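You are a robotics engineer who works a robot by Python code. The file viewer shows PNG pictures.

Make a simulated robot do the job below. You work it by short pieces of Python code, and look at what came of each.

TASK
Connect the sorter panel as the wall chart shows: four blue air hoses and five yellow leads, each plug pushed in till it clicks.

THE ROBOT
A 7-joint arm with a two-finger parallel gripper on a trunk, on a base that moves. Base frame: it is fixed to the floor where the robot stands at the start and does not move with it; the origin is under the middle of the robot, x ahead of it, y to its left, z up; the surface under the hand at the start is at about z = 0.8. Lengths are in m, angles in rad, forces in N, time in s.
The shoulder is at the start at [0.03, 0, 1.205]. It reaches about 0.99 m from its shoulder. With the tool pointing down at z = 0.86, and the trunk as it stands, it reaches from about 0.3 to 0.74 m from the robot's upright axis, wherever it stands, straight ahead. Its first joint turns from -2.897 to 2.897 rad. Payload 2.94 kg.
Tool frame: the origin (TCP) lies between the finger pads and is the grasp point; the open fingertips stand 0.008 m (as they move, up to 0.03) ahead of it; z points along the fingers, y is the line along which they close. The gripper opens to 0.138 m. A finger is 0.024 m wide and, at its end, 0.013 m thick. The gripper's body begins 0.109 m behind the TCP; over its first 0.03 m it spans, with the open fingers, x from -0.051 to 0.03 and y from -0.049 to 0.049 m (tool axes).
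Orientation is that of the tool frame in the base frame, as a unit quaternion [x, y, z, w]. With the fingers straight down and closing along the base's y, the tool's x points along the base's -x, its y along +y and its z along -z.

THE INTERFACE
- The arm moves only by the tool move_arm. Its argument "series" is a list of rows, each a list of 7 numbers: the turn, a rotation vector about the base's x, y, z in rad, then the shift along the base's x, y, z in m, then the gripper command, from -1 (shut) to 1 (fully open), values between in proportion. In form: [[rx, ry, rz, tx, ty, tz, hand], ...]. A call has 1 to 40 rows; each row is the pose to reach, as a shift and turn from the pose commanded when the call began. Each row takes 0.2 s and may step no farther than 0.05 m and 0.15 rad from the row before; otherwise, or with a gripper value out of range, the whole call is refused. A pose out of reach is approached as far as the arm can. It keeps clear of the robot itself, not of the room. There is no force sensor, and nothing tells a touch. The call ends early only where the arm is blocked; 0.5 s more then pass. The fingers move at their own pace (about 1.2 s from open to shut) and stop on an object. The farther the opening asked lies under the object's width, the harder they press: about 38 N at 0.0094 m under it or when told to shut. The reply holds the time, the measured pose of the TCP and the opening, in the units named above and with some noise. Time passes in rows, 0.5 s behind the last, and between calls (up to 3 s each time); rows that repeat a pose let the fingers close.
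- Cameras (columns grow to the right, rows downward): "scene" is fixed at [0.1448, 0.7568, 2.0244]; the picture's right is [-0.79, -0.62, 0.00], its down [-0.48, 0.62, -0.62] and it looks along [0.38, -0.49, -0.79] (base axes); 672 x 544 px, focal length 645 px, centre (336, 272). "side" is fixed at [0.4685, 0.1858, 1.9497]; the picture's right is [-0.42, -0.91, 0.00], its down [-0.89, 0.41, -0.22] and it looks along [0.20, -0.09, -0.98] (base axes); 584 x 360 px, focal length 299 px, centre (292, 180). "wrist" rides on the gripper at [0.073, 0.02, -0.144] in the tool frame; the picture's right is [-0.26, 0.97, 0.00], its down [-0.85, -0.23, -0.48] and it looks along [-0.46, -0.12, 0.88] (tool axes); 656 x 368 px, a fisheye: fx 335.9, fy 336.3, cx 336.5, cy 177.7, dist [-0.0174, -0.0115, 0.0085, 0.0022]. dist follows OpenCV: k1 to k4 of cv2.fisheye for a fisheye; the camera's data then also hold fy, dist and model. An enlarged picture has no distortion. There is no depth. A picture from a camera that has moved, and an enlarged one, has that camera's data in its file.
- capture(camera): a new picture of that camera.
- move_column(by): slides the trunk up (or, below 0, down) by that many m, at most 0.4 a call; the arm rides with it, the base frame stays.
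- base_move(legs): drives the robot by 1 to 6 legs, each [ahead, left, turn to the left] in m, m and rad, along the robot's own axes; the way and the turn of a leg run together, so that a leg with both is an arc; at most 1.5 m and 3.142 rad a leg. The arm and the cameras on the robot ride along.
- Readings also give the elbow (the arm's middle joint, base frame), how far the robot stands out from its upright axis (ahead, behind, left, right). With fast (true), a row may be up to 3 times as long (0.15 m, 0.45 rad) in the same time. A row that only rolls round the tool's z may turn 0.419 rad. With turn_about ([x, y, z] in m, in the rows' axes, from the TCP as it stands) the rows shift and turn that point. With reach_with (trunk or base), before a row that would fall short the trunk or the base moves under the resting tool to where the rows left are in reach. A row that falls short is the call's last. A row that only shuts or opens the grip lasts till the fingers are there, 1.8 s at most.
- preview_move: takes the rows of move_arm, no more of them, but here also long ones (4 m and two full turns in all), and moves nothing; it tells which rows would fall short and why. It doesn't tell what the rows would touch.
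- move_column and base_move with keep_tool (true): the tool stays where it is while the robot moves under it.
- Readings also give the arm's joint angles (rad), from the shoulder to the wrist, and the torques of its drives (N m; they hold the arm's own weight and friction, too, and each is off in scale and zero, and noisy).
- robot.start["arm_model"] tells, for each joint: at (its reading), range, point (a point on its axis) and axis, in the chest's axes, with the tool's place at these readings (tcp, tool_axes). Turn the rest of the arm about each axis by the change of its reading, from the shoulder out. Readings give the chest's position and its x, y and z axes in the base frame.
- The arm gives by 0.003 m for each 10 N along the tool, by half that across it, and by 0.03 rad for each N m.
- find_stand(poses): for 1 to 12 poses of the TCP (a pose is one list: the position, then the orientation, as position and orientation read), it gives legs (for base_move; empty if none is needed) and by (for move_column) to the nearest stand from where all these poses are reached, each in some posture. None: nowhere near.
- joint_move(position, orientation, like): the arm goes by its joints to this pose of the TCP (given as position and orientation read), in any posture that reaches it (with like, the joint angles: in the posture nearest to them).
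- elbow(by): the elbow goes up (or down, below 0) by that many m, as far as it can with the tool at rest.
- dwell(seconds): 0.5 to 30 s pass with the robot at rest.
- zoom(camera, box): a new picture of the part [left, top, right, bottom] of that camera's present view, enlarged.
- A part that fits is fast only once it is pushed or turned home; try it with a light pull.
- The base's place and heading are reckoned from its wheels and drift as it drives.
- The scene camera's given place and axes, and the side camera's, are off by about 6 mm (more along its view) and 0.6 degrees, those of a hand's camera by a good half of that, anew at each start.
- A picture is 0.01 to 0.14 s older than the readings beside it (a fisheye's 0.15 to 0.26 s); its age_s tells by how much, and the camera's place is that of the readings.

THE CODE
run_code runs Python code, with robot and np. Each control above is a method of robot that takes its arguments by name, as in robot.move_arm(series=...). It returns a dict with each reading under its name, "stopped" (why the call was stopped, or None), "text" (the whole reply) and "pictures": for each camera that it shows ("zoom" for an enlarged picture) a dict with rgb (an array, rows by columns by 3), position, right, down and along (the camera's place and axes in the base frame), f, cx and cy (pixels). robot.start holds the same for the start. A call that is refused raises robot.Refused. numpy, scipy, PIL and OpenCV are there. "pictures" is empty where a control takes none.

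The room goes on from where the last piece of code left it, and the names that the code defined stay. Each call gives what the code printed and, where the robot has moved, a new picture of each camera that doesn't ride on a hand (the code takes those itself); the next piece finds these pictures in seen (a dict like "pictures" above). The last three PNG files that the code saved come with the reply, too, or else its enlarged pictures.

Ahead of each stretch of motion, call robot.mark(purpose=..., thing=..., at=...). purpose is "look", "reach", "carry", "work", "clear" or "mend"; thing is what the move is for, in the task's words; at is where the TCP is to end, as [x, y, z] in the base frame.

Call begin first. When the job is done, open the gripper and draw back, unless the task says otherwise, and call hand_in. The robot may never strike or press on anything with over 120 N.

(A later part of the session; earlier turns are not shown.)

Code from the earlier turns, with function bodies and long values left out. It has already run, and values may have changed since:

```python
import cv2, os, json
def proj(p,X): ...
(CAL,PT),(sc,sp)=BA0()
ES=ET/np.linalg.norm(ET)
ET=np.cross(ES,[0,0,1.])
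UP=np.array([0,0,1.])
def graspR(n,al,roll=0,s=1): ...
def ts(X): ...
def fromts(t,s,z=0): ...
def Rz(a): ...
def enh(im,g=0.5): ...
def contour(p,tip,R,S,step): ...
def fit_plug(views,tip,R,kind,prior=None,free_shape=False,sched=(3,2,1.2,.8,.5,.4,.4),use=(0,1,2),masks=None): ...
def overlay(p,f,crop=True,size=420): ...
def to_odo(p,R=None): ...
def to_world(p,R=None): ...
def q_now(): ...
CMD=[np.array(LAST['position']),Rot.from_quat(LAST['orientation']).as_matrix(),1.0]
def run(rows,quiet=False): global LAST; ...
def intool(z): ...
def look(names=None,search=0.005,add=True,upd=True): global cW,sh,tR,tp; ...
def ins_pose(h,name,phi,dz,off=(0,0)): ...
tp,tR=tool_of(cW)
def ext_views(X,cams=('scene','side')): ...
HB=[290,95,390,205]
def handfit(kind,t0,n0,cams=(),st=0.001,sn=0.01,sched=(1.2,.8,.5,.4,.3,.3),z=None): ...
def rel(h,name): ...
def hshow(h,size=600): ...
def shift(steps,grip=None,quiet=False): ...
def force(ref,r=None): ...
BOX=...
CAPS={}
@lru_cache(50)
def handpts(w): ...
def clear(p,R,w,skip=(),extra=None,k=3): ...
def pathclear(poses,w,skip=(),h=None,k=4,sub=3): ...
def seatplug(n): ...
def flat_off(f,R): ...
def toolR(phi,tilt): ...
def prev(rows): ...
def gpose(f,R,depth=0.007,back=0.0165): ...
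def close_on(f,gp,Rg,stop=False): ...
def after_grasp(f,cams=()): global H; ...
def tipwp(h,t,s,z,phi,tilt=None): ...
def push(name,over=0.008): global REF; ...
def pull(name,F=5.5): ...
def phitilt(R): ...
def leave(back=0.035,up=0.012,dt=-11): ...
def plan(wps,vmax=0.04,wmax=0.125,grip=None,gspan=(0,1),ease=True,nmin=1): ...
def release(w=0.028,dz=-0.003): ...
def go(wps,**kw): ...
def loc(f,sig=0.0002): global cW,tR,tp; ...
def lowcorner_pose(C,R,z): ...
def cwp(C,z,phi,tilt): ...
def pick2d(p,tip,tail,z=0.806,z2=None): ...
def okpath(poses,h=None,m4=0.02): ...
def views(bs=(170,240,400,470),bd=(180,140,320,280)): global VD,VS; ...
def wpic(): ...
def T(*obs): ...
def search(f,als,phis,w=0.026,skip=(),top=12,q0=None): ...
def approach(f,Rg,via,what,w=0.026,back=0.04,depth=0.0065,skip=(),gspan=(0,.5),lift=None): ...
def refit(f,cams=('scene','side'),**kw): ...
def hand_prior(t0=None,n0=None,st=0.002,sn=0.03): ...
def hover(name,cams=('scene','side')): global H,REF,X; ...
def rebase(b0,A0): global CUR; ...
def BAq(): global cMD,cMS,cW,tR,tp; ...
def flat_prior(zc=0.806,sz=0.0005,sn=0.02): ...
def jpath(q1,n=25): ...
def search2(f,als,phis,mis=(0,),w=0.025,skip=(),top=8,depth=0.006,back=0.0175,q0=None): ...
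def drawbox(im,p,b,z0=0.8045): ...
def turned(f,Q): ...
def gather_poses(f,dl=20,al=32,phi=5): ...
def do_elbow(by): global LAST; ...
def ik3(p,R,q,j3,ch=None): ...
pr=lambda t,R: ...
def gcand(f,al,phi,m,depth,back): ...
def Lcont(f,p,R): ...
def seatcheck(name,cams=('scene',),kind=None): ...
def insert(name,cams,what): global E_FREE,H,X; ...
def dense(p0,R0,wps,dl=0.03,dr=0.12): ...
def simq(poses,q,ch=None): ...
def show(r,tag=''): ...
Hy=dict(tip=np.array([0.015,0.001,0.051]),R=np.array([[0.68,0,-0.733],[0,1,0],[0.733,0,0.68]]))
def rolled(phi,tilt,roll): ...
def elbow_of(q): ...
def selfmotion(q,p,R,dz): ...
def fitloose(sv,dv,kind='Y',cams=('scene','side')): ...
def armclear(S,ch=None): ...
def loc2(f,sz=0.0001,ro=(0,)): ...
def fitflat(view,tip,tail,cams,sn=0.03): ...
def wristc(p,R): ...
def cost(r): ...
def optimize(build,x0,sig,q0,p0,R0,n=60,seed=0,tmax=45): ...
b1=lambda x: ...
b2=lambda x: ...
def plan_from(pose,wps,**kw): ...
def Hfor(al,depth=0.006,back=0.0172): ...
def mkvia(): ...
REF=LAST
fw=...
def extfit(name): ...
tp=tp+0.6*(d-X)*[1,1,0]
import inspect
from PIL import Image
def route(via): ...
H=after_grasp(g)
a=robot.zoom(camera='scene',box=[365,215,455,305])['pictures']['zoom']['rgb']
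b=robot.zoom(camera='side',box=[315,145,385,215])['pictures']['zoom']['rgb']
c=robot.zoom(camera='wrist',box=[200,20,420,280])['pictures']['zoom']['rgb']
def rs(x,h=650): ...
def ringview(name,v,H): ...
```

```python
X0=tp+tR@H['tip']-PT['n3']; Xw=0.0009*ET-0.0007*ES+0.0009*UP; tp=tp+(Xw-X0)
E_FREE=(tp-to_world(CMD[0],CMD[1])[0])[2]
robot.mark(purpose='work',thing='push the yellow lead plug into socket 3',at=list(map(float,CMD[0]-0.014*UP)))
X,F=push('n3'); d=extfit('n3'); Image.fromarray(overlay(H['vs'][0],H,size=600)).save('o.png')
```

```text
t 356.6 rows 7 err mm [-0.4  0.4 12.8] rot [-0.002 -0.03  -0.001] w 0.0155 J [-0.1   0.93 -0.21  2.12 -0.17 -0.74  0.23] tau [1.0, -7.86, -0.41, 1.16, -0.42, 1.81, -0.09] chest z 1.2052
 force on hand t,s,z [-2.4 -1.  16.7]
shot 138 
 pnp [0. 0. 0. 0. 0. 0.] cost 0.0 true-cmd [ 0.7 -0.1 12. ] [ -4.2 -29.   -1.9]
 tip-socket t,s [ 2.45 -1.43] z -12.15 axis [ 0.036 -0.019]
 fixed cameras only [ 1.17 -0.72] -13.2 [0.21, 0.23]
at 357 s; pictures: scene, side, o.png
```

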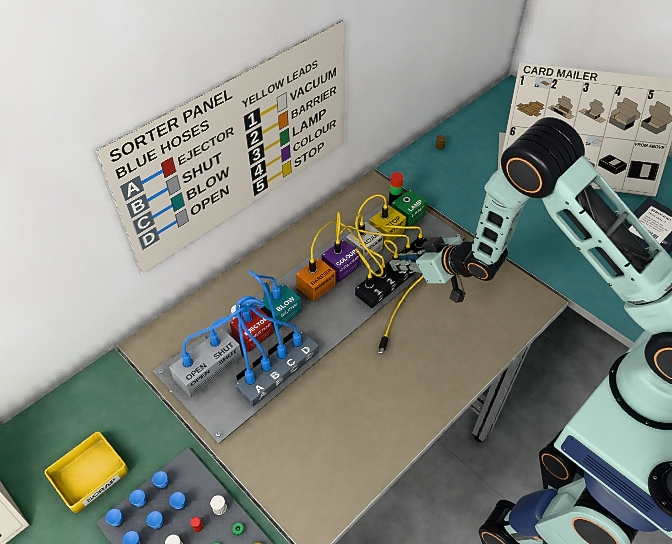

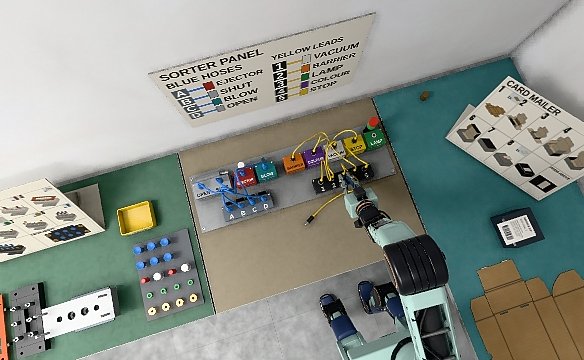

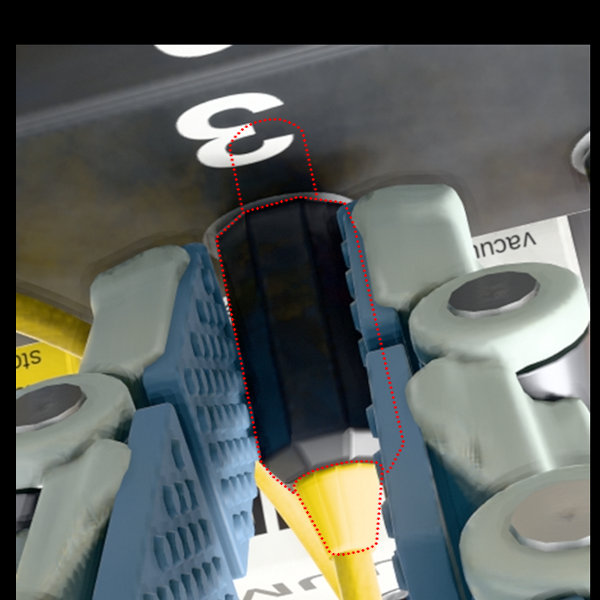

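```python
X,F=pull('n3',F=2.0); d=extfit('n3')
Image.fromarray(overlay(H['vs'][1],H,size=600)).save('o.png')
```

```text
t 357.3 rows 2 err mm [ 0.9  1.4 -1.5] rot [ 0.001 -0.002  0.001] w 0.0155 J [-0.1   0.91 -0.21  2.12 -0.18 -0.69  0.24] tau [0.7, -20.97, -2.83, -2.33, 0.32, -2.15, 0.05] chest z 1.2042
 force on hand t,s,z [ 5.1 -0.9 -9.7]
shot 139 
 pnp [0. 0. 0. 0. 0. 0.] cost 0.0 true-cmd [ 1.4  0.4 -2.9] [-1.7 -1.2  0.1]
 tip-socket t,s [ 1.78 -0.83] z -13.06 axis [ 0.009 -0.02 ]
 fixed cameras only [ 0.64 -0.57] -13.0 [0.19, 0.25]
at 357 s; pictures: scene, side, o.png
```

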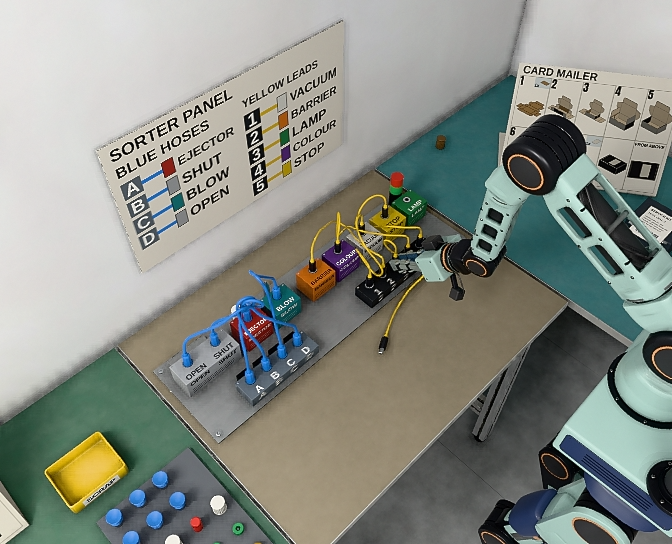

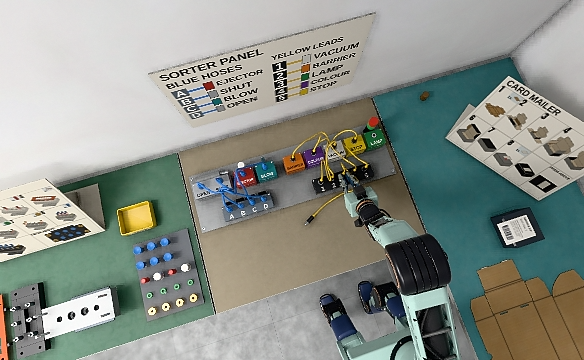

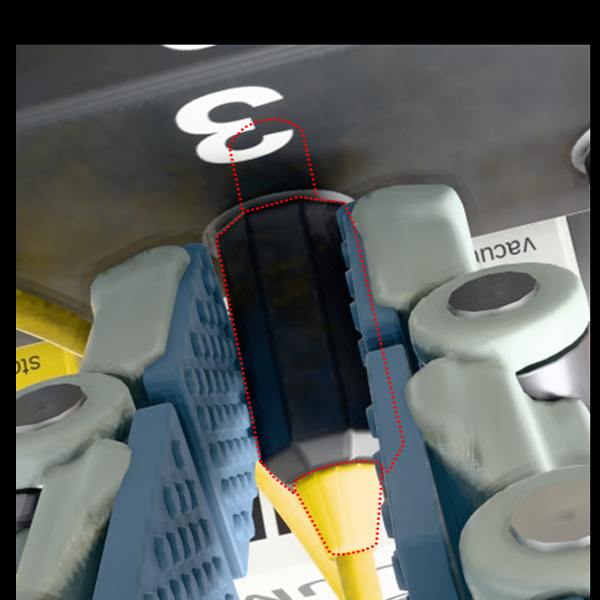

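```python
seatplug('n3')
views(bs=(345,270,445,370),bd=(285,180,355,250))
```

```text
at 357 s; pictures: views.png
```

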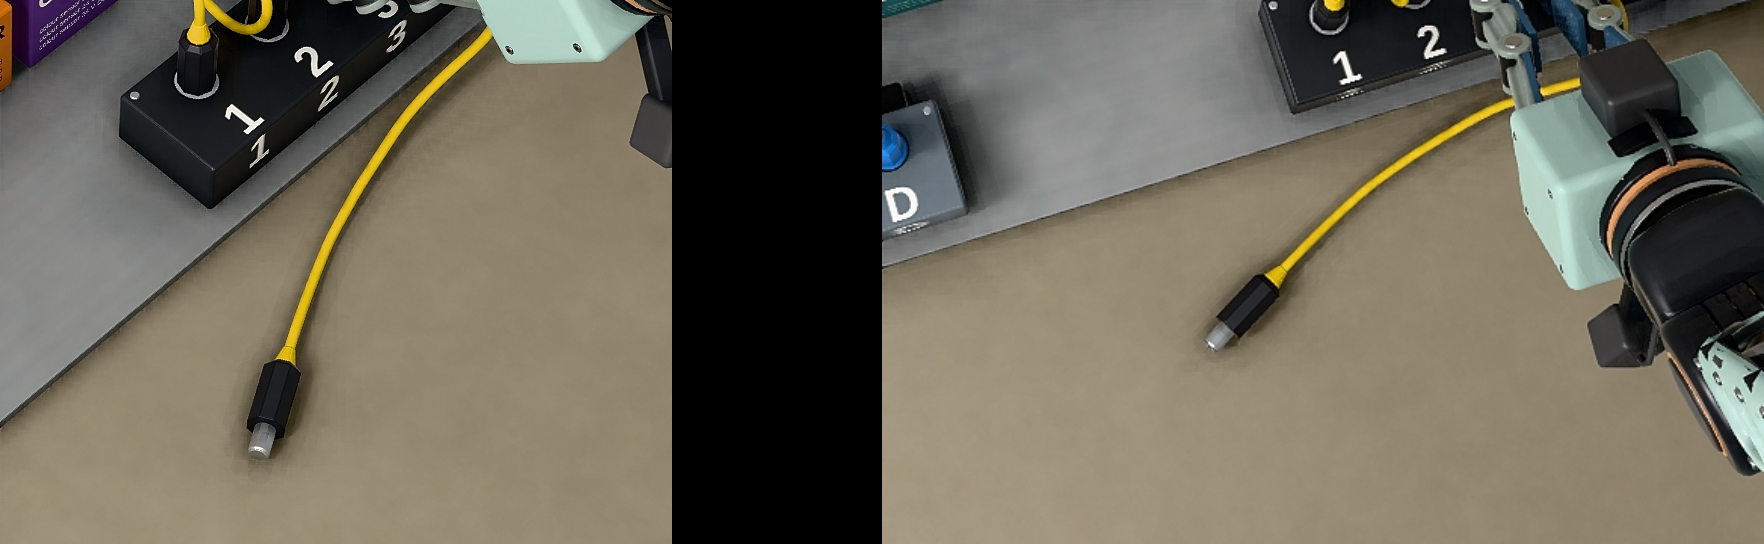

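```python
Fc=fitloose([(259,452),(288,348)],[(1213,344),(1284,268)]); print(ts(Fc['tip']),Fc['tip'][2],ts(Fc['R'][:,0]),Fc['R'][2,0])
n=Fc['R'][:,0].copy(); n[2]=0; Rg=graspR(n,np.radians(44)); print(phitilt(Rg)[:2],'flat',flat_off(Fc,Rg))
gp=gpose(Fc,Rg,0.0055,0.0165); print(clear(gp,Rg,0.026,k=5))
for ph in (0,-10,-20,-30,-40):
    p_,R_=ins_pose(Hy,'LAMP',ph,-0.0235); print(ph,clear(p_+0.0105*UP,R_,0.0155,skip=('LAMP',),k=3),clear(p_+0.0105*UP,R_,0.026,skip=('LAMP',),k=2), 'wrist reach',np.linalg.norm(p_-0.3*R_[:,2]-fromts(.04,.013,1.205)).round(3))
```

```text
pt [0.53   0.1275] 0.8069 [0.0004 0.0004]
  pt [0.505 0.172] 0.8054 [0.0003 0.0003]
 len 51.1
 plug tip t,s [0.5041 0.1744] z 0.8071 n t,s [-0.489  0.872] nz 0.014 q [0.57, 0.23]
[0.5041 0.1744] 0.8071238453885551 [-0.4886  0.8724] 0.013799205533762321
(np.float64(60.749193151143494), np.float64(-46.00000000000001)) flat 3.8845384345940124
[(3.3, 'table', 'finger'), (18.5, 'Pn2', 'box'), (19.8, 'd3', 'body'), (21.2, 'd1', 'body'), (21.6, 'Pn1', 'body')]
0 [(18.7, 'tower', 'finger'), (26.6, 'STOP', 'finger'), (47.8, 'PSTOP', 'knuckle')] [(20.0, 'tower', 'finger'), (21.3, 'STOP', 'finger')] wrist reach 0.529
-10 [(17.2, 'tower', 'finger'), (28.9, 'STOP', 'finger'), (52.5, 'PSTOP', 'finger')] [(17.5, 'tower', 'finger'), (23.6, 'STOP', 'finger')] wrist reach 0.548
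-20 [(15.0, 'tower', 'finger'), (31.3, 'STOP', 'finger'), (52.7, 'PSTOP', 'finger')] [(15.0, 'tower', 'finger'), (26.4, 'STOP', 'finger')] wrist reach 0.574
-30 [(11.7, 'tower', 'finger'), (33.0, 'STOP', 'finger'), (53.6, 'PSTOP', 'finger')] [(11.7, 'tower', 'finger'), (28.8, 'STOP', 'finger')] wrist reach 0.606
-40 [(8.6, 'tower', 'finger'), (34.5, 'STOP', 'finger'), (55.3, 'PSTOP', 'finger')] [(7.4, 'tower', 'finger'), (31.1, 'STOP', 'finger')] wrist reach 0.642
at 357 s; pictures: sheet.png
```

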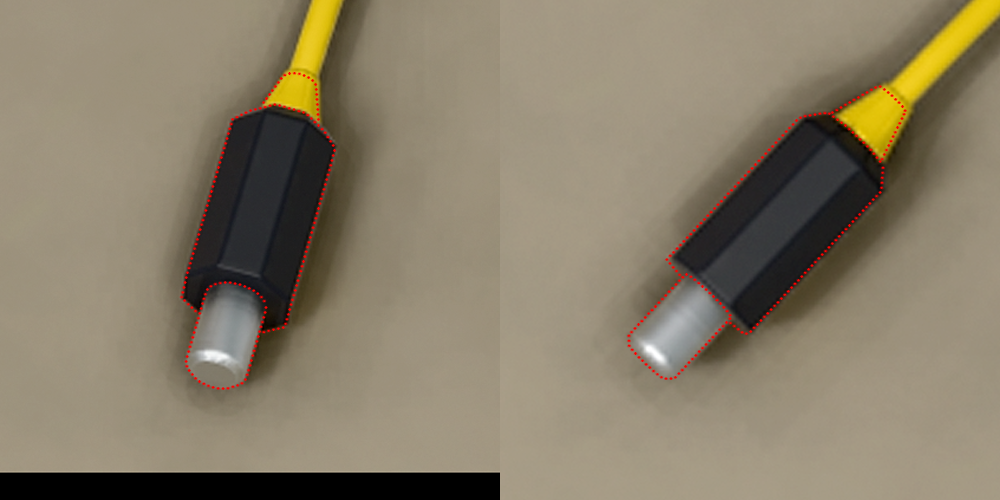

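```python
CAPS['d4']=(np.array([fromts(*x) for x in [(.639,-.018,.872),(.642,-.02,.895),(.66,-.016,.91),(.675,-.012,.90),(.665,-.025,.87),(.64,-.045,.845)]]),0.004)
pc,Rc=to_world(CMD[0],CMD[1]); pc=pc-0.004*UP; lv=leave(); lv=(lv[0]-0.004*UP,lv[1])
pre=gp-0.04*Rg[:,2]; print('pre',clear(pre,Rg,0.026,k=5), ts(pre),pre[2]); pre2=gp+0.03*UP-0.012*Rg[:,2]; print('pre2',clear(pre2,Rg,0.026,k=5))
res=[]
for m in [(10,0),(30,0),(50,0),(60,15),(30,-15),(0,-20),(75,10),(-10,-10)]:
  for pos in [(.53,.04,.92),(.55,.03,.95)]:
    via=[lv,(fromts(*pos),toolR(*m))]
    P=dense(pc,Rc,via+[(pre,Rg),(gp,Rg)]); r_=simq(P,q_now()); res.append((r_['travel'],m,pos,r_))
res.sort(key=lambda x:x[0])
for x in res[:8]: show(x[-1],str(x[1:3]))
q1=res[0][-1]['q']
for ph in (-15,-30):
  for m in [(50,0),(30,10),(60,20),(10,-10)]:
    wps=[tipwp(Hy,.505,.16,.865,58,-32),tipwp(Hy,.52,.0,.90,*m),tipwp(Hy,.58,-.16,.915,ph+5),tipwp(Hy,.69,-.185,.895,ph),ins_pose(Hy,'LAMP',ph,0.010),ins_pose(Hy,'LAMP',ph,-0.024)]
    show(simq(dense(gp,Rg,wps),q1),str((ph,m)))
```

```text
pre [(13.8, 'd4', 'box'), (21.1, 'd1', 'body'), (24.4, 'd3', 'body'), (26.6, 'Pn3', 'box'), (31.1, 'table', 'finger')] [0.5401 0.1078] 0.8587688517836233
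pre2 [(31.6, 'd1', 'box'), (33.8, 'd4', 'box'), (35.4, 'd3', 'box'), (39.3, 'Pn2', 'box'), (41.6, 'table', 'finger')]
((30, 0), (0.53, 0.04, 0.92)) q [0.26 1.26 0.24 1.29 0.44 1.15 0.66] minm 0.42 J4 err 0.0 step 0.16 travel 6.0
((30, -15), (0.53, 0.04, 0.92)) q [0.31 1.27 0.33 1.29 0.34 1.13 0.71] minm 0.42 J4 err 0.0 step 0.17 travel 6.0
((30, 0), (0.55, 0.03, 0.95)) q [0.26 1.26 0.25 1.29 0.43 1.15 0.66] minm 0.42 J4 err 0.0 step 0.17 travel 6.0
((30, -15), (0.55, 0.03, 0.95)) q [0.31 1.28 0.34 1.29 0.34 1.13 0.72] minm 0.42 J4 err 0.0 step 0.19 travel 6.1
((10, 0), (0.53, 0.04, 0.92)) q [0.3  1.27 0.32 1.29 0.35 1.13 0.71] minm 0.42 J4 err 0.0 step 0.18 travel 6.1
((10, 0), (0.55, 0.03, 0.95)) q [0.31 1.27 0.33 1.29 0.34 1.13 0.72] minm 0.42 J4 err 0.0 step 0.2 travel 6.2
((50, 0), (0.53, 0.04, 0.92)) q [0.21 1.25 0.17 1.29 0.51 1.17 0.61] minm 0.42 J4 err 0.0 step 0.16 travel 6.4
((50, 0), (0.55, 0.03, 0.95)) q [0.21 1.25 0.17 1.29 0.52 1.17 0.61] minm 0.42 J4 err 0.0 step 0.16 travel 6.4
(-15, (50, 0)) q [ 0.99  1.28  0.83  1.46 -0.85  0.17 -0.29] minm 0.38 J4 err 0.0 step 0.15 travel 10.2
(-15, (30, 10)) q [ 1.03  1.32  0.9   1.46 -1.07  0.22 -0.13] minm 0.36 J4 err 0.0 step 0.18 travel 10.8
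(-15, (60, 20)) q [ 0.2   1.12 -0.42  1.46 -1.35 -0.72  1.07] minm 0.28 J4 err 0.0 step 0.14 travel 11.3
(-15, (10, -10)) q [ 0.94  1.23  0.73  1.46 -0.4   0.13 -0.67] minm 0.41 J4 err 0.0 step 0.19 travel 9.4
(-30, (50, 0)) q [ 1.06  1.45  1.03  1.24 -0.61  0.5  -0.91] minm 0.44 J4 err 0.0 step 0.16 travel 11.3
(-30, (30, 10)) q [ 1.09  1.5   1.11  1.24 -0.77  0.53 -0.82] minm 0.4 J4 err 0.0 step 0.2 travel 12.0
(-30, (60, 20)) q [ 0.37  1.18 -0.28  1.24 -1.7  -0.84  1.1 ] minm 0.29 J4 err 0.0 step 0.14 travel 12.3
(-30, (10, -10)) q [ 1.    1.37  0.87  1.24 -0.27  0.45 -1.13] minm 0.53 J4 err 0.0 step 0.18 travel 10.0
at 357 s; pictures: none, as the robot has not moved
```

```python
r=release(0.024,dz=-0.004); print(r['width'],r['stopped'])
pc,Rc=to_world(CMD[0],CMD[1]); lv=leave(back=0.035,up=0.018)
via=[lv,(fromts(.525,.045,.925),toolR(30,0))]
rows,ok=approach(Fc,Rg,via,'loose plug of the lead from socket 3',w=0.026,depth=0.0055,skip=('Pn3',),gspan=(0.4,0.8),lift=0.03*UP-0.012*Rg[:,2]); print(ok,len(rows))
ok2=prev(rows); P=dense(pc,Rc,via+[(pre2,Rg),(gp,Rg)]); armclear(simq(P,q_now())['S'])
look(add=False); wpic()
```

```text
0.0235 None
 at grasp [(3.3, 'table', 'finger'), (18.3, 'Pn2', 'box'), (19.5, 'd4', 'box')] flat 4
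 clear [(2.3, 'd4', 'finger', 0), (3.9, 'MB', 'finger', 0), (8.8, 'Pn4', 'finger', 0), (10.3, 'Pn2', 'finger', 0)]
 rows 20 end J [0.25 1.27 0.23 1.28 0.45 1.15 0.65] margin [2.6  0.79 2.33 0.42 2.41 0.81 2.33] err 0.0 max step 0.18
True 19
 preview: every row is in reach
 arm clear (0.049, 'd4', 19) elbow [ 0.39 -0.06] 1.28
shot 140 
 pnp [0. 0. 0. 0. 0. 0.] cost 0.0 true-cmd [1.8 0.9 2.2] [ 4.2 -7.5  0.8]
at 358 s; pictures: scene, side, w.png
```

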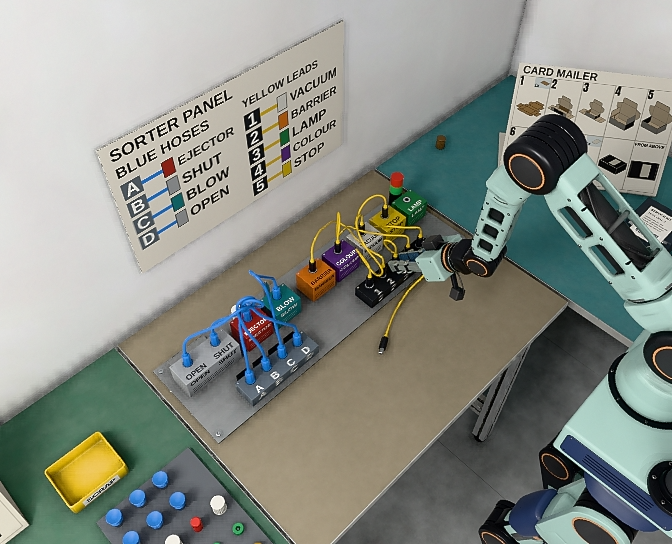

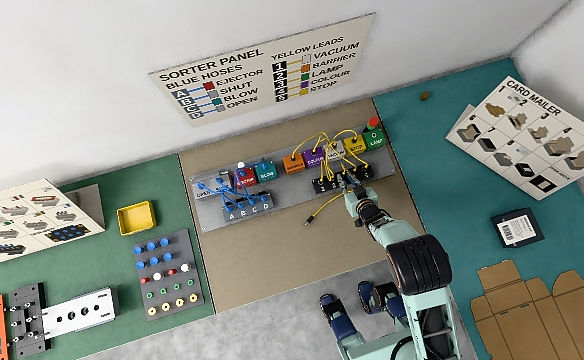

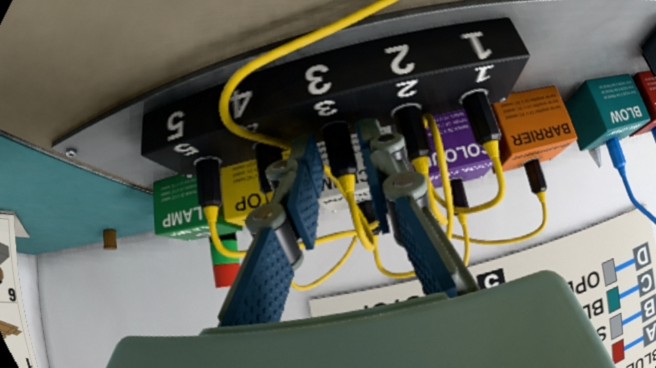

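```python
r=run(rows)
look(add=False); wpic()
g=loc2(Fc,ro=(-15,0,15)); hshow(g,600)
```

```text
t 362.1 rows 19 err mm [-0.1  0.5  2.8] rot [-0.007 -0.002  0.001] w 0.026 J [0.25 1.17 0.21 1.32 0.46 1.2  0.67] tau [1.41, -21.0, 2.12, -3.13, 0.8, 1.04, 0.01] chest z 1.2059
shot 141 
 pnp [0. 0. 0. 0. 0. 0.] cost 0.0 true-cmd [0.7 1.3 2.1] [-5.  -2.2 -0.2]
 seen minus known [ 1.2  2.2 -0.1] [0.61] flat -2
at 362 s; pictures: scene, side, w.png, sheet.png
```

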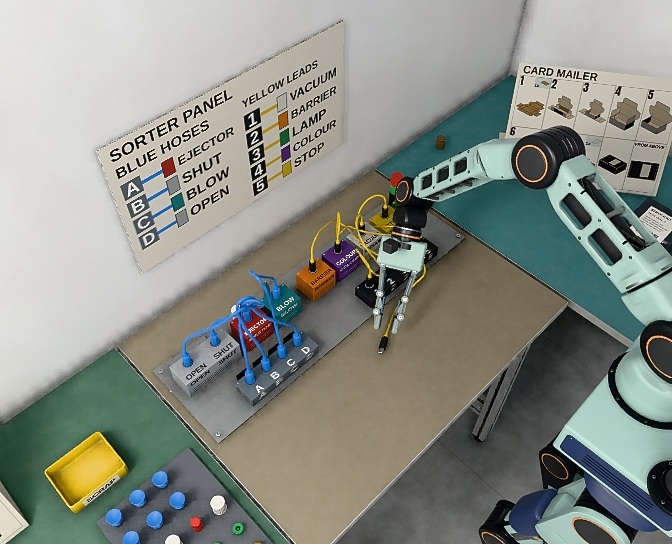

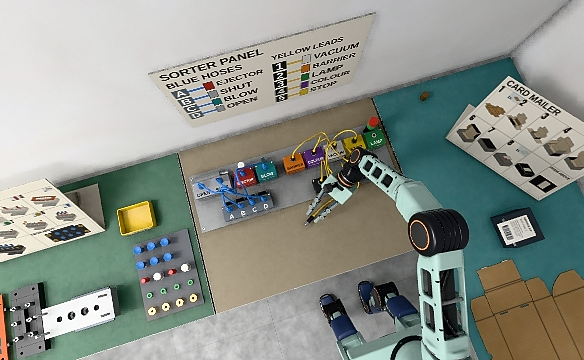

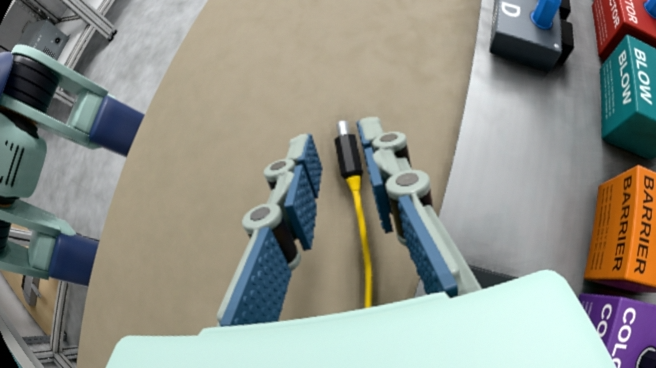

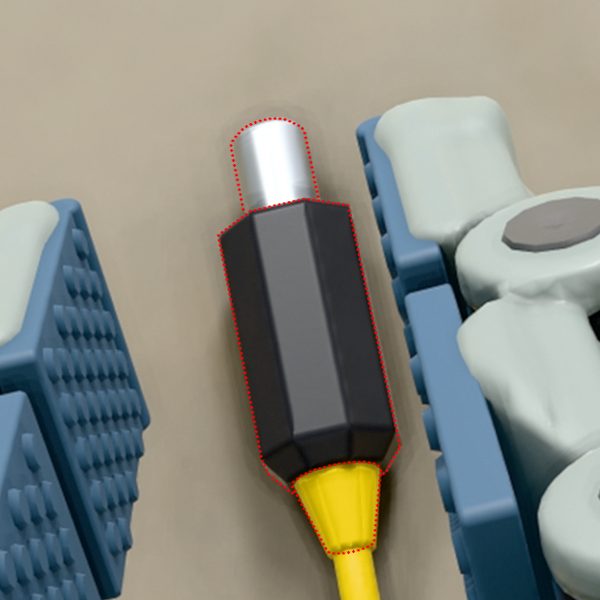

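```python
gp=gpose(g,Rg,0.0055,0.0165)
r=close_on(g,gp,Rg)
H=after_grasp(g); hshow(H,600); wpic()
pc,Rc=to_world(CMD[0],CMD[1])
for ph in (-15,-25):
  for m in [(60,20),(55,28),(65,30),(45,25)]:
    wps=[tipwp(H,.503,.16,.865,60,-30),tipwp(H,.52,.0,.90,*m),tipwp(H,.58,-.16,.915,ph+12),tipwp(H,.69,-.187,.895,ph),ins_pose(H,'LAMP',ph,0.010),ins_pose(H,'LAMP',ph,-0.024)]
    show(simq(dense(pc,Rc,wps),q_now()),str((ph,m)))
```

```text
t 363.7 rows 5 err mm [1.2 0.4 1.5] rot [-0.001 -0.    -0.   ] w 0.0158 J [0.23 1.26 0.21 1.27 0.47 1.16 0.65] tau [1.25, -20.88, 2.04, -3.46, 0.66, 1.02, 0.03] chest z 1.2058
shot 142 
 pnp [0. 0. 0. 0. 0. 0.] cost 0.0 true-cmd [1.1 1.3 1.2] [-4.4  1.6  0.7]
 before closing: grip point [-5.1  0.9 28.5] n [0.702 0.013 0.713]
 expected tip [16.    1.1  49.93] 44.6
 hand: tip [12.96  1.13 47.55] alpha 43.3 ny 0.006 q [0.3] front gap 0.1 low depth 6.5
(-15, (60, 20)) q [ 0.17  1.14 -0.45  1.45 -1.3  -0.75  1.05] minm 0.28 J4 err 0.0 step 0.14 travel 11.3
(-15, (55, 28)) q [ 0.04  1.22 -0.68  1.45 -1.18 -0.9   1.11] minm 0.25 J4 err 0.0 step 0.16 travel 12.0
(-15, (65, 30)) q [-0.02  1.28 -0.79  1.45 -1.11 -0.97  1.16] minm 0.24 J4 err 0.0 step 0.14 travel 12.4
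(-15, (45, 25)) q [ 0.15  1.16 -0.5   1.45 -1.28 -0.78  1.06] minm 0.26 J4 err 0.0 step 0.16 travel 11.3
(-25, (60, 20)) q [ 0.28  1.18 -0.39  1.32 -1.52 -0.83  1.06] minm 0.28 J4 err 0.0 step 0.15 travel 11.9
(-25, (55, 28)) q [ 0.13  1.26 -0.66  1.32 -1.32 -1.01  1.09] minm 0.24 J4 err 0.0 step 0.16 travel 12.5
(-25, (65, 30)) q [ 0.07  1.31 -0.78  1.32 -1.24 -1.08  1.12] minm 0.23 J4 err 0.0 step 0.15 travel 13.0
(-25, (45, 25)) q [ 0.24  1.2  -0.46  1.32 -1.46 -0.88  1.06] minm 0.26 J4 err 0.0 step 0.16 travel 11.9
at 364 s; pictures: scene, side, sheet.png, w.png
```

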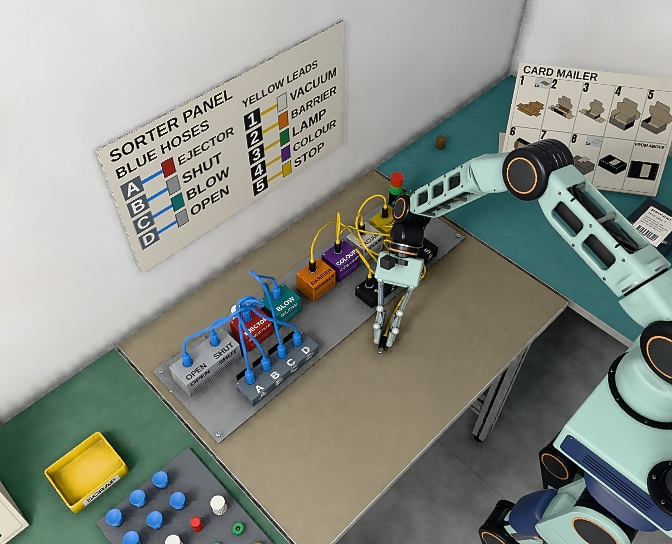

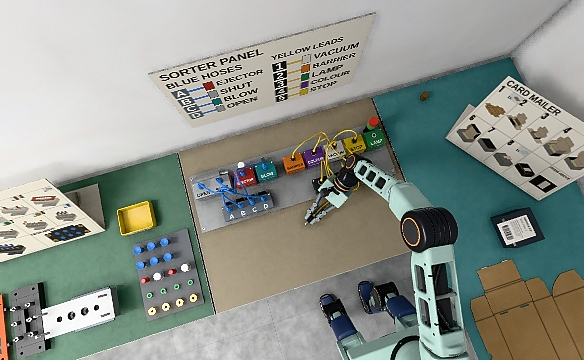

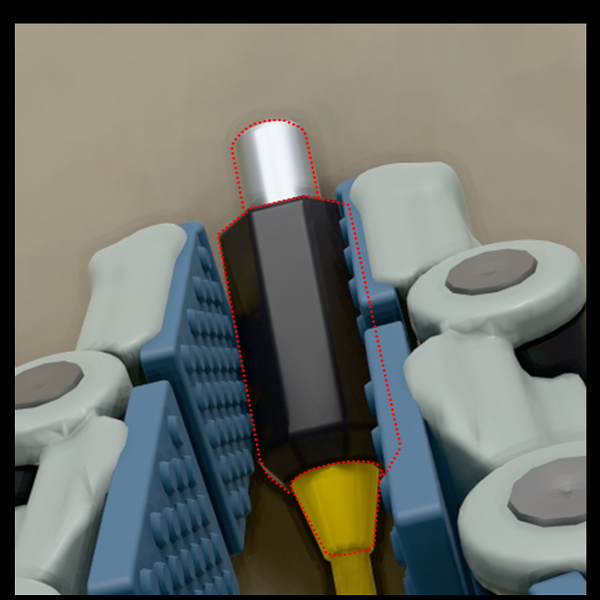

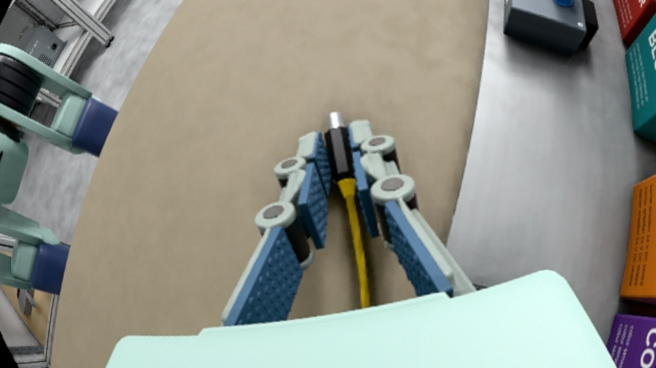

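```python
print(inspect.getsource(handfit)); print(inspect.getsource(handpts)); print(BOX['LAMP'],PT['LAMP'],BOX['MB'],PT['n3'])
p_,R_=ins_pose(H,'LAMP',-20,-0.013); print(clear(p_,R_,0.0158,k=3))
fw=fit_plug(ext_views(tp+tR@(H['tip']-0.02*H['R'][:,0])),tp+tR@H['tip'],tR@H['R'],'Y',prior=lambda t,R:(R[:,0]-tR@H['R'][:,0])/0.005,sched=(2,1.2,.8,.5,.4)); print((fw['tip']-Fc['tip'])*1000,(fw['tip']-(tp+tR@H['tip']))*1000,fw['q']); hshow(fw,600)
```

```text
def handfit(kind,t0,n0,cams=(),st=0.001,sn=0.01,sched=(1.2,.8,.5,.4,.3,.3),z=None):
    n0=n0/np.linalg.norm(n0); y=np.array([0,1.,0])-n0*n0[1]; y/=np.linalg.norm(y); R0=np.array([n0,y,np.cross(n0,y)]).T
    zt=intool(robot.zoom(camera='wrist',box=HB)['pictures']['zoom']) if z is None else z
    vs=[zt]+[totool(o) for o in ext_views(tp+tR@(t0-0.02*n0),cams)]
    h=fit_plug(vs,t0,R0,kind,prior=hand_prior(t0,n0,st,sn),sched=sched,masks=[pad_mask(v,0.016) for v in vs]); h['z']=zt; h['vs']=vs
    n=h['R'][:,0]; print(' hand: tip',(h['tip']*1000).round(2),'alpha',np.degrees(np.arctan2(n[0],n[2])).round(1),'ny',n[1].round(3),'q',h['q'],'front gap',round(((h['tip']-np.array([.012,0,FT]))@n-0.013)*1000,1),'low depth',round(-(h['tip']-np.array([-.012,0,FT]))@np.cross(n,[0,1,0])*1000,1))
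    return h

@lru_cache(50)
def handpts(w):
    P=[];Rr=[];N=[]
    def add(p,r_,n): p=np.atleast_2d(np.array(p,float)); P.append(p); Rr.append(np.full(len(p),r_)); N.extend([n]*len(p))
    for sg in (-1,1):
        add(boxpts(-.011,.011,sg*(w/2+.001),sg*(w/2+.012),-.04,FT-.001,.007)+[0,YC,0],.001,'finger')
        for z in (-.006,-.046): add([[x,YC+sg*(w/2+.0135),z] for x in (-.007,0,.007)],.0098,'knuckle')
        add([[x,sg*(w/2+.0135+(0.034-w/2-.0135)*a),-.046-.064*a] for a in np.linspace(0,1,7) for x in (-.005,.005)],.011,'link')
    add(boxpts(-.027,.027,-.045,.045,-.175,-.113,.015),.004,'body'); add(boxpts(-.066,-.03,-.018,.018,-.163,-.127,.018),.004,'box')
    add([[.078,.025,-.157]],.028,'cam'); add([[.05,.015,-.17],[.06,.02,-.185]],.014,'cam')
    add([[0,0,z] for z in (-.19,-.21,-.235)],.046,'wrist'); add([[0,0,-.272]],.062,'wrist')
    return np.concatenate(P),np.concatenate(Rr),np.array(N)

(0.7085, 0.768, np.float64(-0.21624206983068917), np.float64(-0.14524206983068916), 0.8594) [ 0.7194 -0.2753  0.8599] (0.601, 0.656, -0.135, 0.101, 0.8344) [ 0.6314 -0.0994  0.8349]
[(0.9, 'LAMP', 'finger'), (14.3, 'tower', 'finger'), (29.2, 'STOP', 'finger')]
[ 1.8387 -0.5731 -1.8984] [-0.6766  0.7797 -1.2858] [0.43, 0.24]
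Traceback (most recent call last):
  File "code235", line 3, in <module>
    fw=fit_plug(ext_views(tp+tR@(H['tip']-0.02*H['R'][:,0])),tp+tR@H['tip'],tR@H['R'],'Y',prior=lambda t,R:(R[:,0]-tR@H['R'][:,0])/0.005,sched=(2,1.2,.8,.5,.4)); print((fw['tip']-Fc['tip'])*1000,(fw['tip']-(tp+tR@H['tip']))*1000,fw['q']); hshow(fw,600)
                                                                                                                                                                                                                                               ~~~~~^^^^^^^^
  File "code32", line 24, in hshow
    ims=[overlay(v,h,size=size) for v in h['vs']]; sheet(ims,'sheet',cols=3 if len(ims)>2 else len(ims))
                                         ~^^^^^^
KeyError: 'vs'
at 364 s; pictures: 1580_zoom.png, 1581_zoom.png
```

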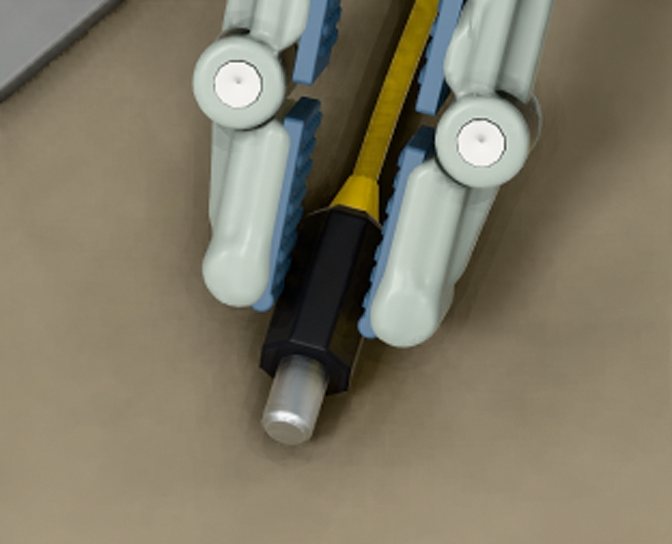

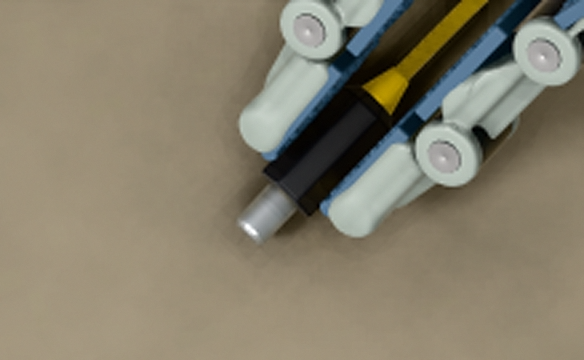

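```python
wps=[tipwp(H,.503,.16,.865,60,-30),tipwp(H,.52,.0,.905,55,22),tipwp(H,.59,-.128,.932,-10),tipwp(H,.705,-.166,.908,-25),ins_pose(H,'LAMP',-25,0.011)]
rows,poses=plan(wps); pathclear(poses,0.0158,skip=(),h=H,k=8); ok=okpath(poses,H); ok2=prev(rows)
armclear(simq(poses,q_now())['S'])
if ok and ok2:
    robot.mark(purpose='carry',thing='yellow lead plug from socket 3 to LAMP',at=list(map(float,to_odo(poses[-1][0]))))
    r=run(rows); hover('LAMP')
```

```text
clear [(2.9, 'table', 'plug', 0), (11.5, 'LAMP', 'plug', 26), (12.6, 'tower', 'finger', 26), (19.6, 'd3', 'box', 0), (19.8, 'Pn2', 'box', 0), (22.3, 'd4', 'box', 0), (24.7, 'Pn1', 'body', 0), (24.8, 'd1', 'box', 0)]
 rows 27 end J [ 0.24  1.12 -0.45  1.35 -1.53 -0.88  1.11] margin [2.29 0.86 2.02 0.28 1.33 0.89 1.74] err 0.0 max step 0.19
 tip [(505, 170, 817), (504, 157, 859), (506, 119, 872), (511, 76, 881), (516, 33, 894), (524, -6, 906), (539, -35, 911), (553, -61, 917), (568, -87, 922), (582, -112, 928), (615, -136, 927), (684, -159, 911), (738, -177, 880), (749, -181, 871)]
 preview: every row is in reach
 arm clear (0.05, 'd4', 0) elbow [ 0.37 -0.08] 1.34
t 369.4 rows 27 err mm [1.2 0.5 2.8] rot [ 0.011 -0.008 -0.004] w 0.0158 J [ 0.22  1.13 -0.5   1.34 -1.5  -0.92  1.12] tau [1.0, -21.2, -4.41, -4.81, 1.03, -0.33, -0.06] chest z 1.206
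shot 143 LAMP(2.7,0.1)
 pnp [ 0.4 -1.3 -0.3  1.   0.3  0.1] cost 2.0 true-cmd [1.2 1.7 0.5] [ 9.6 -4.  -1.7]
 hand: tip [13.48  1.54 46.57] alpha 44.5 ny 0.019 q [0.22, 0.11, 0.09] front gap -0.5 low depth 6.9
 tip-socket t,s [-0.04  2.21] z 12.06 axis [-0.021  0.012]
at 369 s; pictures: scene, side, w.png, sheet.png
```

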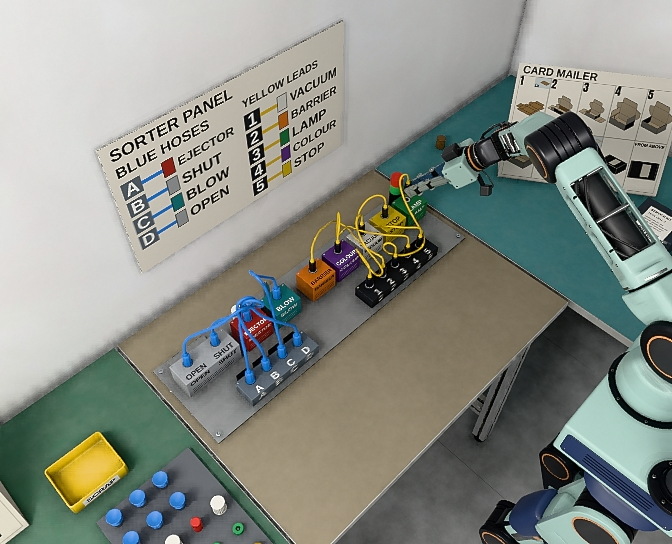

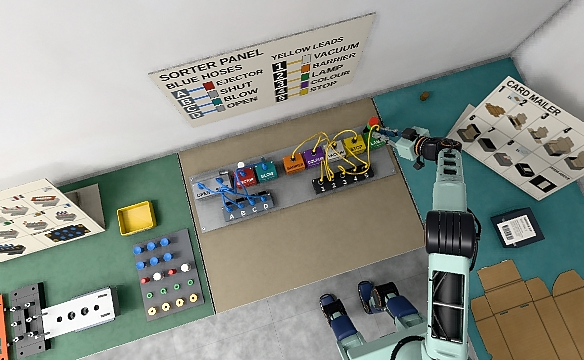

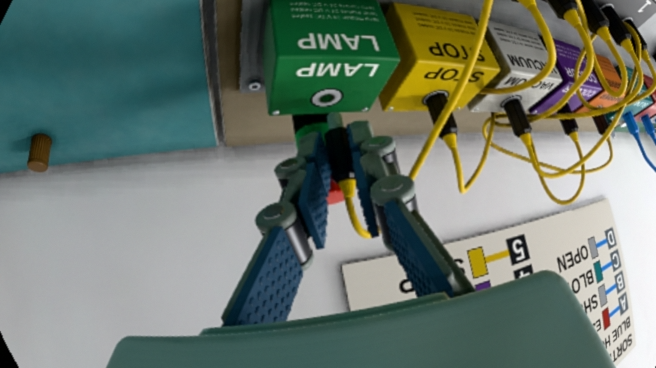

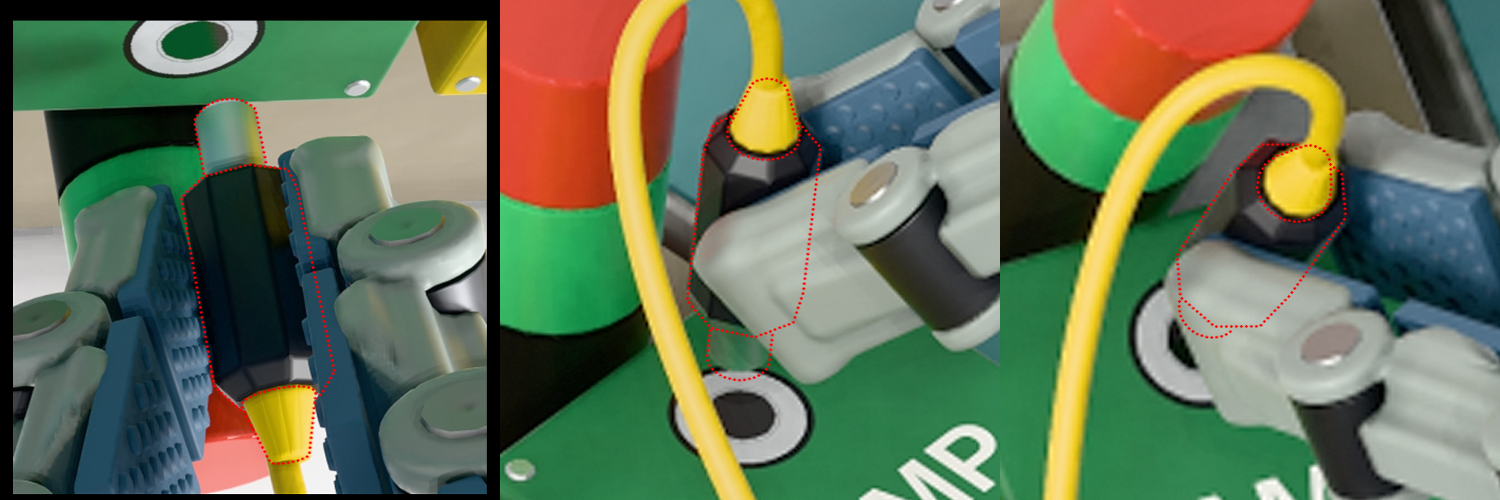

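```python
d=extfit('LAMP')
done=insert('LAMP',('scene','side'),'yellow lead'); d=extfit('LAMP'); wpic()
```

```text
fixed cameras only [0.49 1.78] 13.0 [0.4, 0.17]
t 370.2 rows 2 err mm [0.2 0.2 1.9] rot [ 0.005 -0.004 -0.005] w 0.0158 J [ 0.22  1.14 -0.48  1.36 -1.45 -0.89  1.05] tau [1.11, -22.36, -4.32, -5.14, 0.79, -0.39, 0.03] chest z 1.206
shot 144 LAMP(-2.6,-1.2)
 pnp [ 0.4  1.1  0.2 -0.8  0.4  0.1] cost 1.6 true-cmd [2.4 2.  2.4] [ 2.5 -5.4 -4.6]
 hand: tip [13.49  1.54 46.39] alpha 43.9 ny 0.012 q [0.33, 0.07, 0.04] front gap -0.5 low depth 7.4
 tip-socket t,s [1.13 0.02] z 2.7 axis [ 0.015 -0.009]
t 371.7 rows 7 err mm [-0.1  0.7 14. ] rot [ 0.01  -0.023  0.001] w 0.0158 J [ 0.24  1.18 -0.46  1.34 -1.41 -0.9   1.  ] tau [1.98, -9.61, -3.45, 0.88, -1.17, 1.83, -0.14] chest z 1.2065
 force on hand t,s,z [-2.4  0.8 18.3]
shot 145 
 pnp [0. 0. 0. 0. 0. 0.] cost 0.0 true-cmd [ 1.4  1.1 12.9] [  9.3 -24.4  -0.3]
 tip-socket t,s [-0.07 -0.53] z -12.68 axis [0.033 0.   ]
t 372.4 rows 2 err mm [1.8 1.1 0.5] rot [ 0.008 -0.008 -0.001] w 0.0158 J [ 0.24  1.17 -0.47  1.35 -1.43 -0.89  1.02] tau [2.15, -23.64, -5.36, -4.38, 0.68, -0.41, -0.03] chest z 1.206
 force on hand t,s,z [ 3.2  0.9 -2.6]
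shot 146 
 pnp [0. 0. 0. 0. 0. 0.] cost 0.0 true-cmd [ 3.   0.7 -0.3] [ 6.3 -8.3 -2.2]
 tip-socket t,s [ 0.87 -1.01] z -11.91 axis [ 0.017 -0.005]
NOT YET
 fixed cameras only [ 0.34 -0.01] -12.98 [0.28, 0.32]
at 372 s; pictures: scene, side, sheet.png, w.png
```

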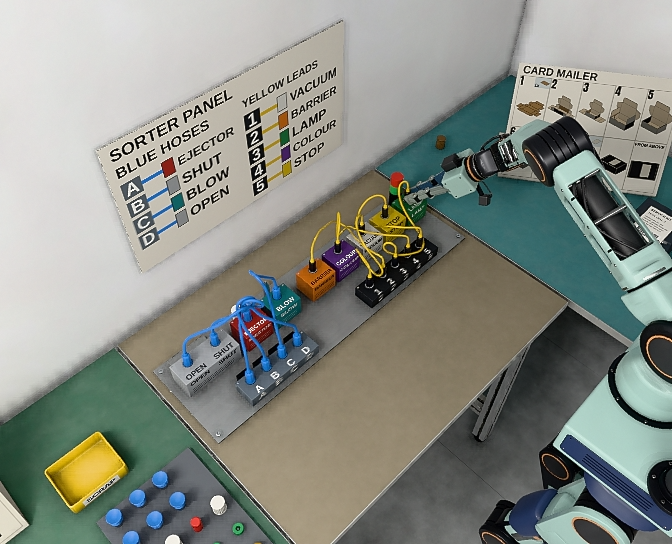

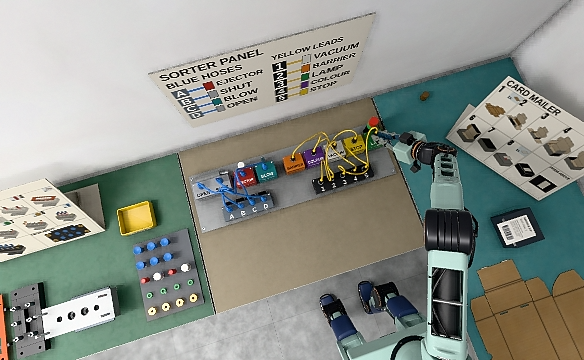

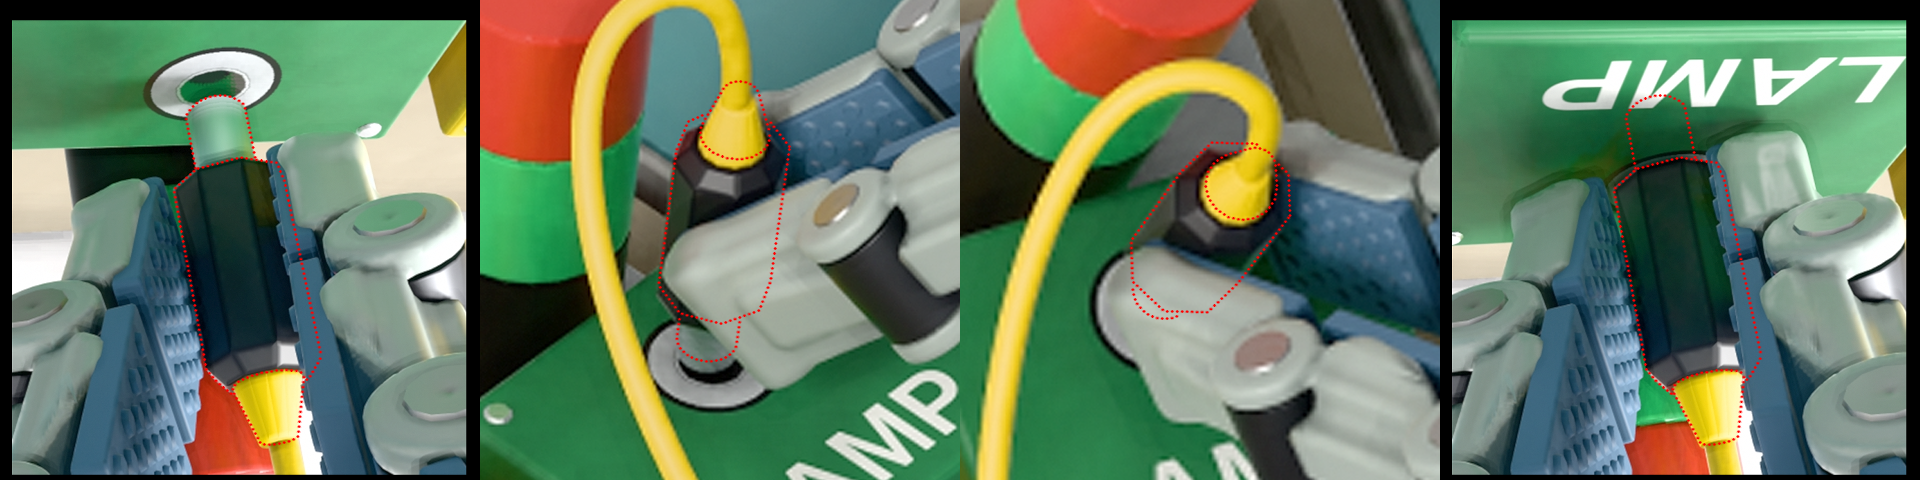

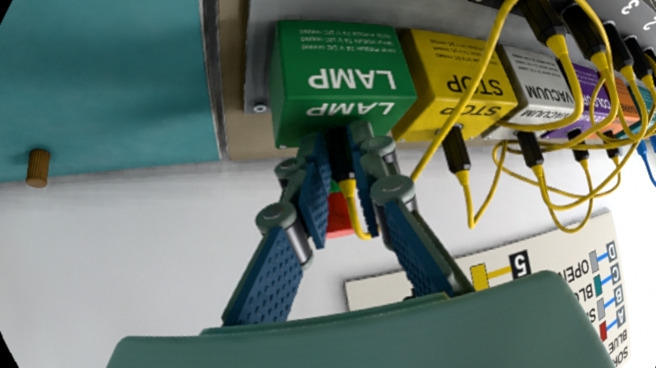

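```python
robot.mark(purpose='work',thing='light pull on the plug in socket LAMP',at=list(map(float,CMD[0]+0.0025*UP)))
shift([0.0025*UP]); F=force(REF); look(add=False); X=rel(H,'LAMP'); d=extfit('LAMP')
Image.fromarray(overlay(intool(robot.zoom(camera='wrist',box=HB)['pictures']['zoom']),H,size=600)).save('o.png')
```

```text
t 372.8 rows 1 err mm [ 1.9  1.1 -1.9] rot [ 0.006 -0.006 -0.002] w 0.0158 J [ 0.23  1.17 -0.47  1.35 -1.44 -0.89  1.03] tau [2.36, -24.85, -5.47, -5.41, 0.98, -0.79, 0.03] chest z 1.2063
 force on hand t,s,z [ 3.5  0.7 -5.2]
shot 147 
 pnp [0. 0. 0. 0. 0. 0.] cost 0.0 true-cmd [ 2.9  0.7 -3. ] [ 6.8 -3.7 -3.2]
 tip-socket t,s [ 0.58 -1.05] z -12.28 axis [ 0.013 -0.005]
 fixed cameras only [ 0.25 -0.09] -13.06 [0.31, 0.3]
at 373 s; pictures: scene, side, o.png
```

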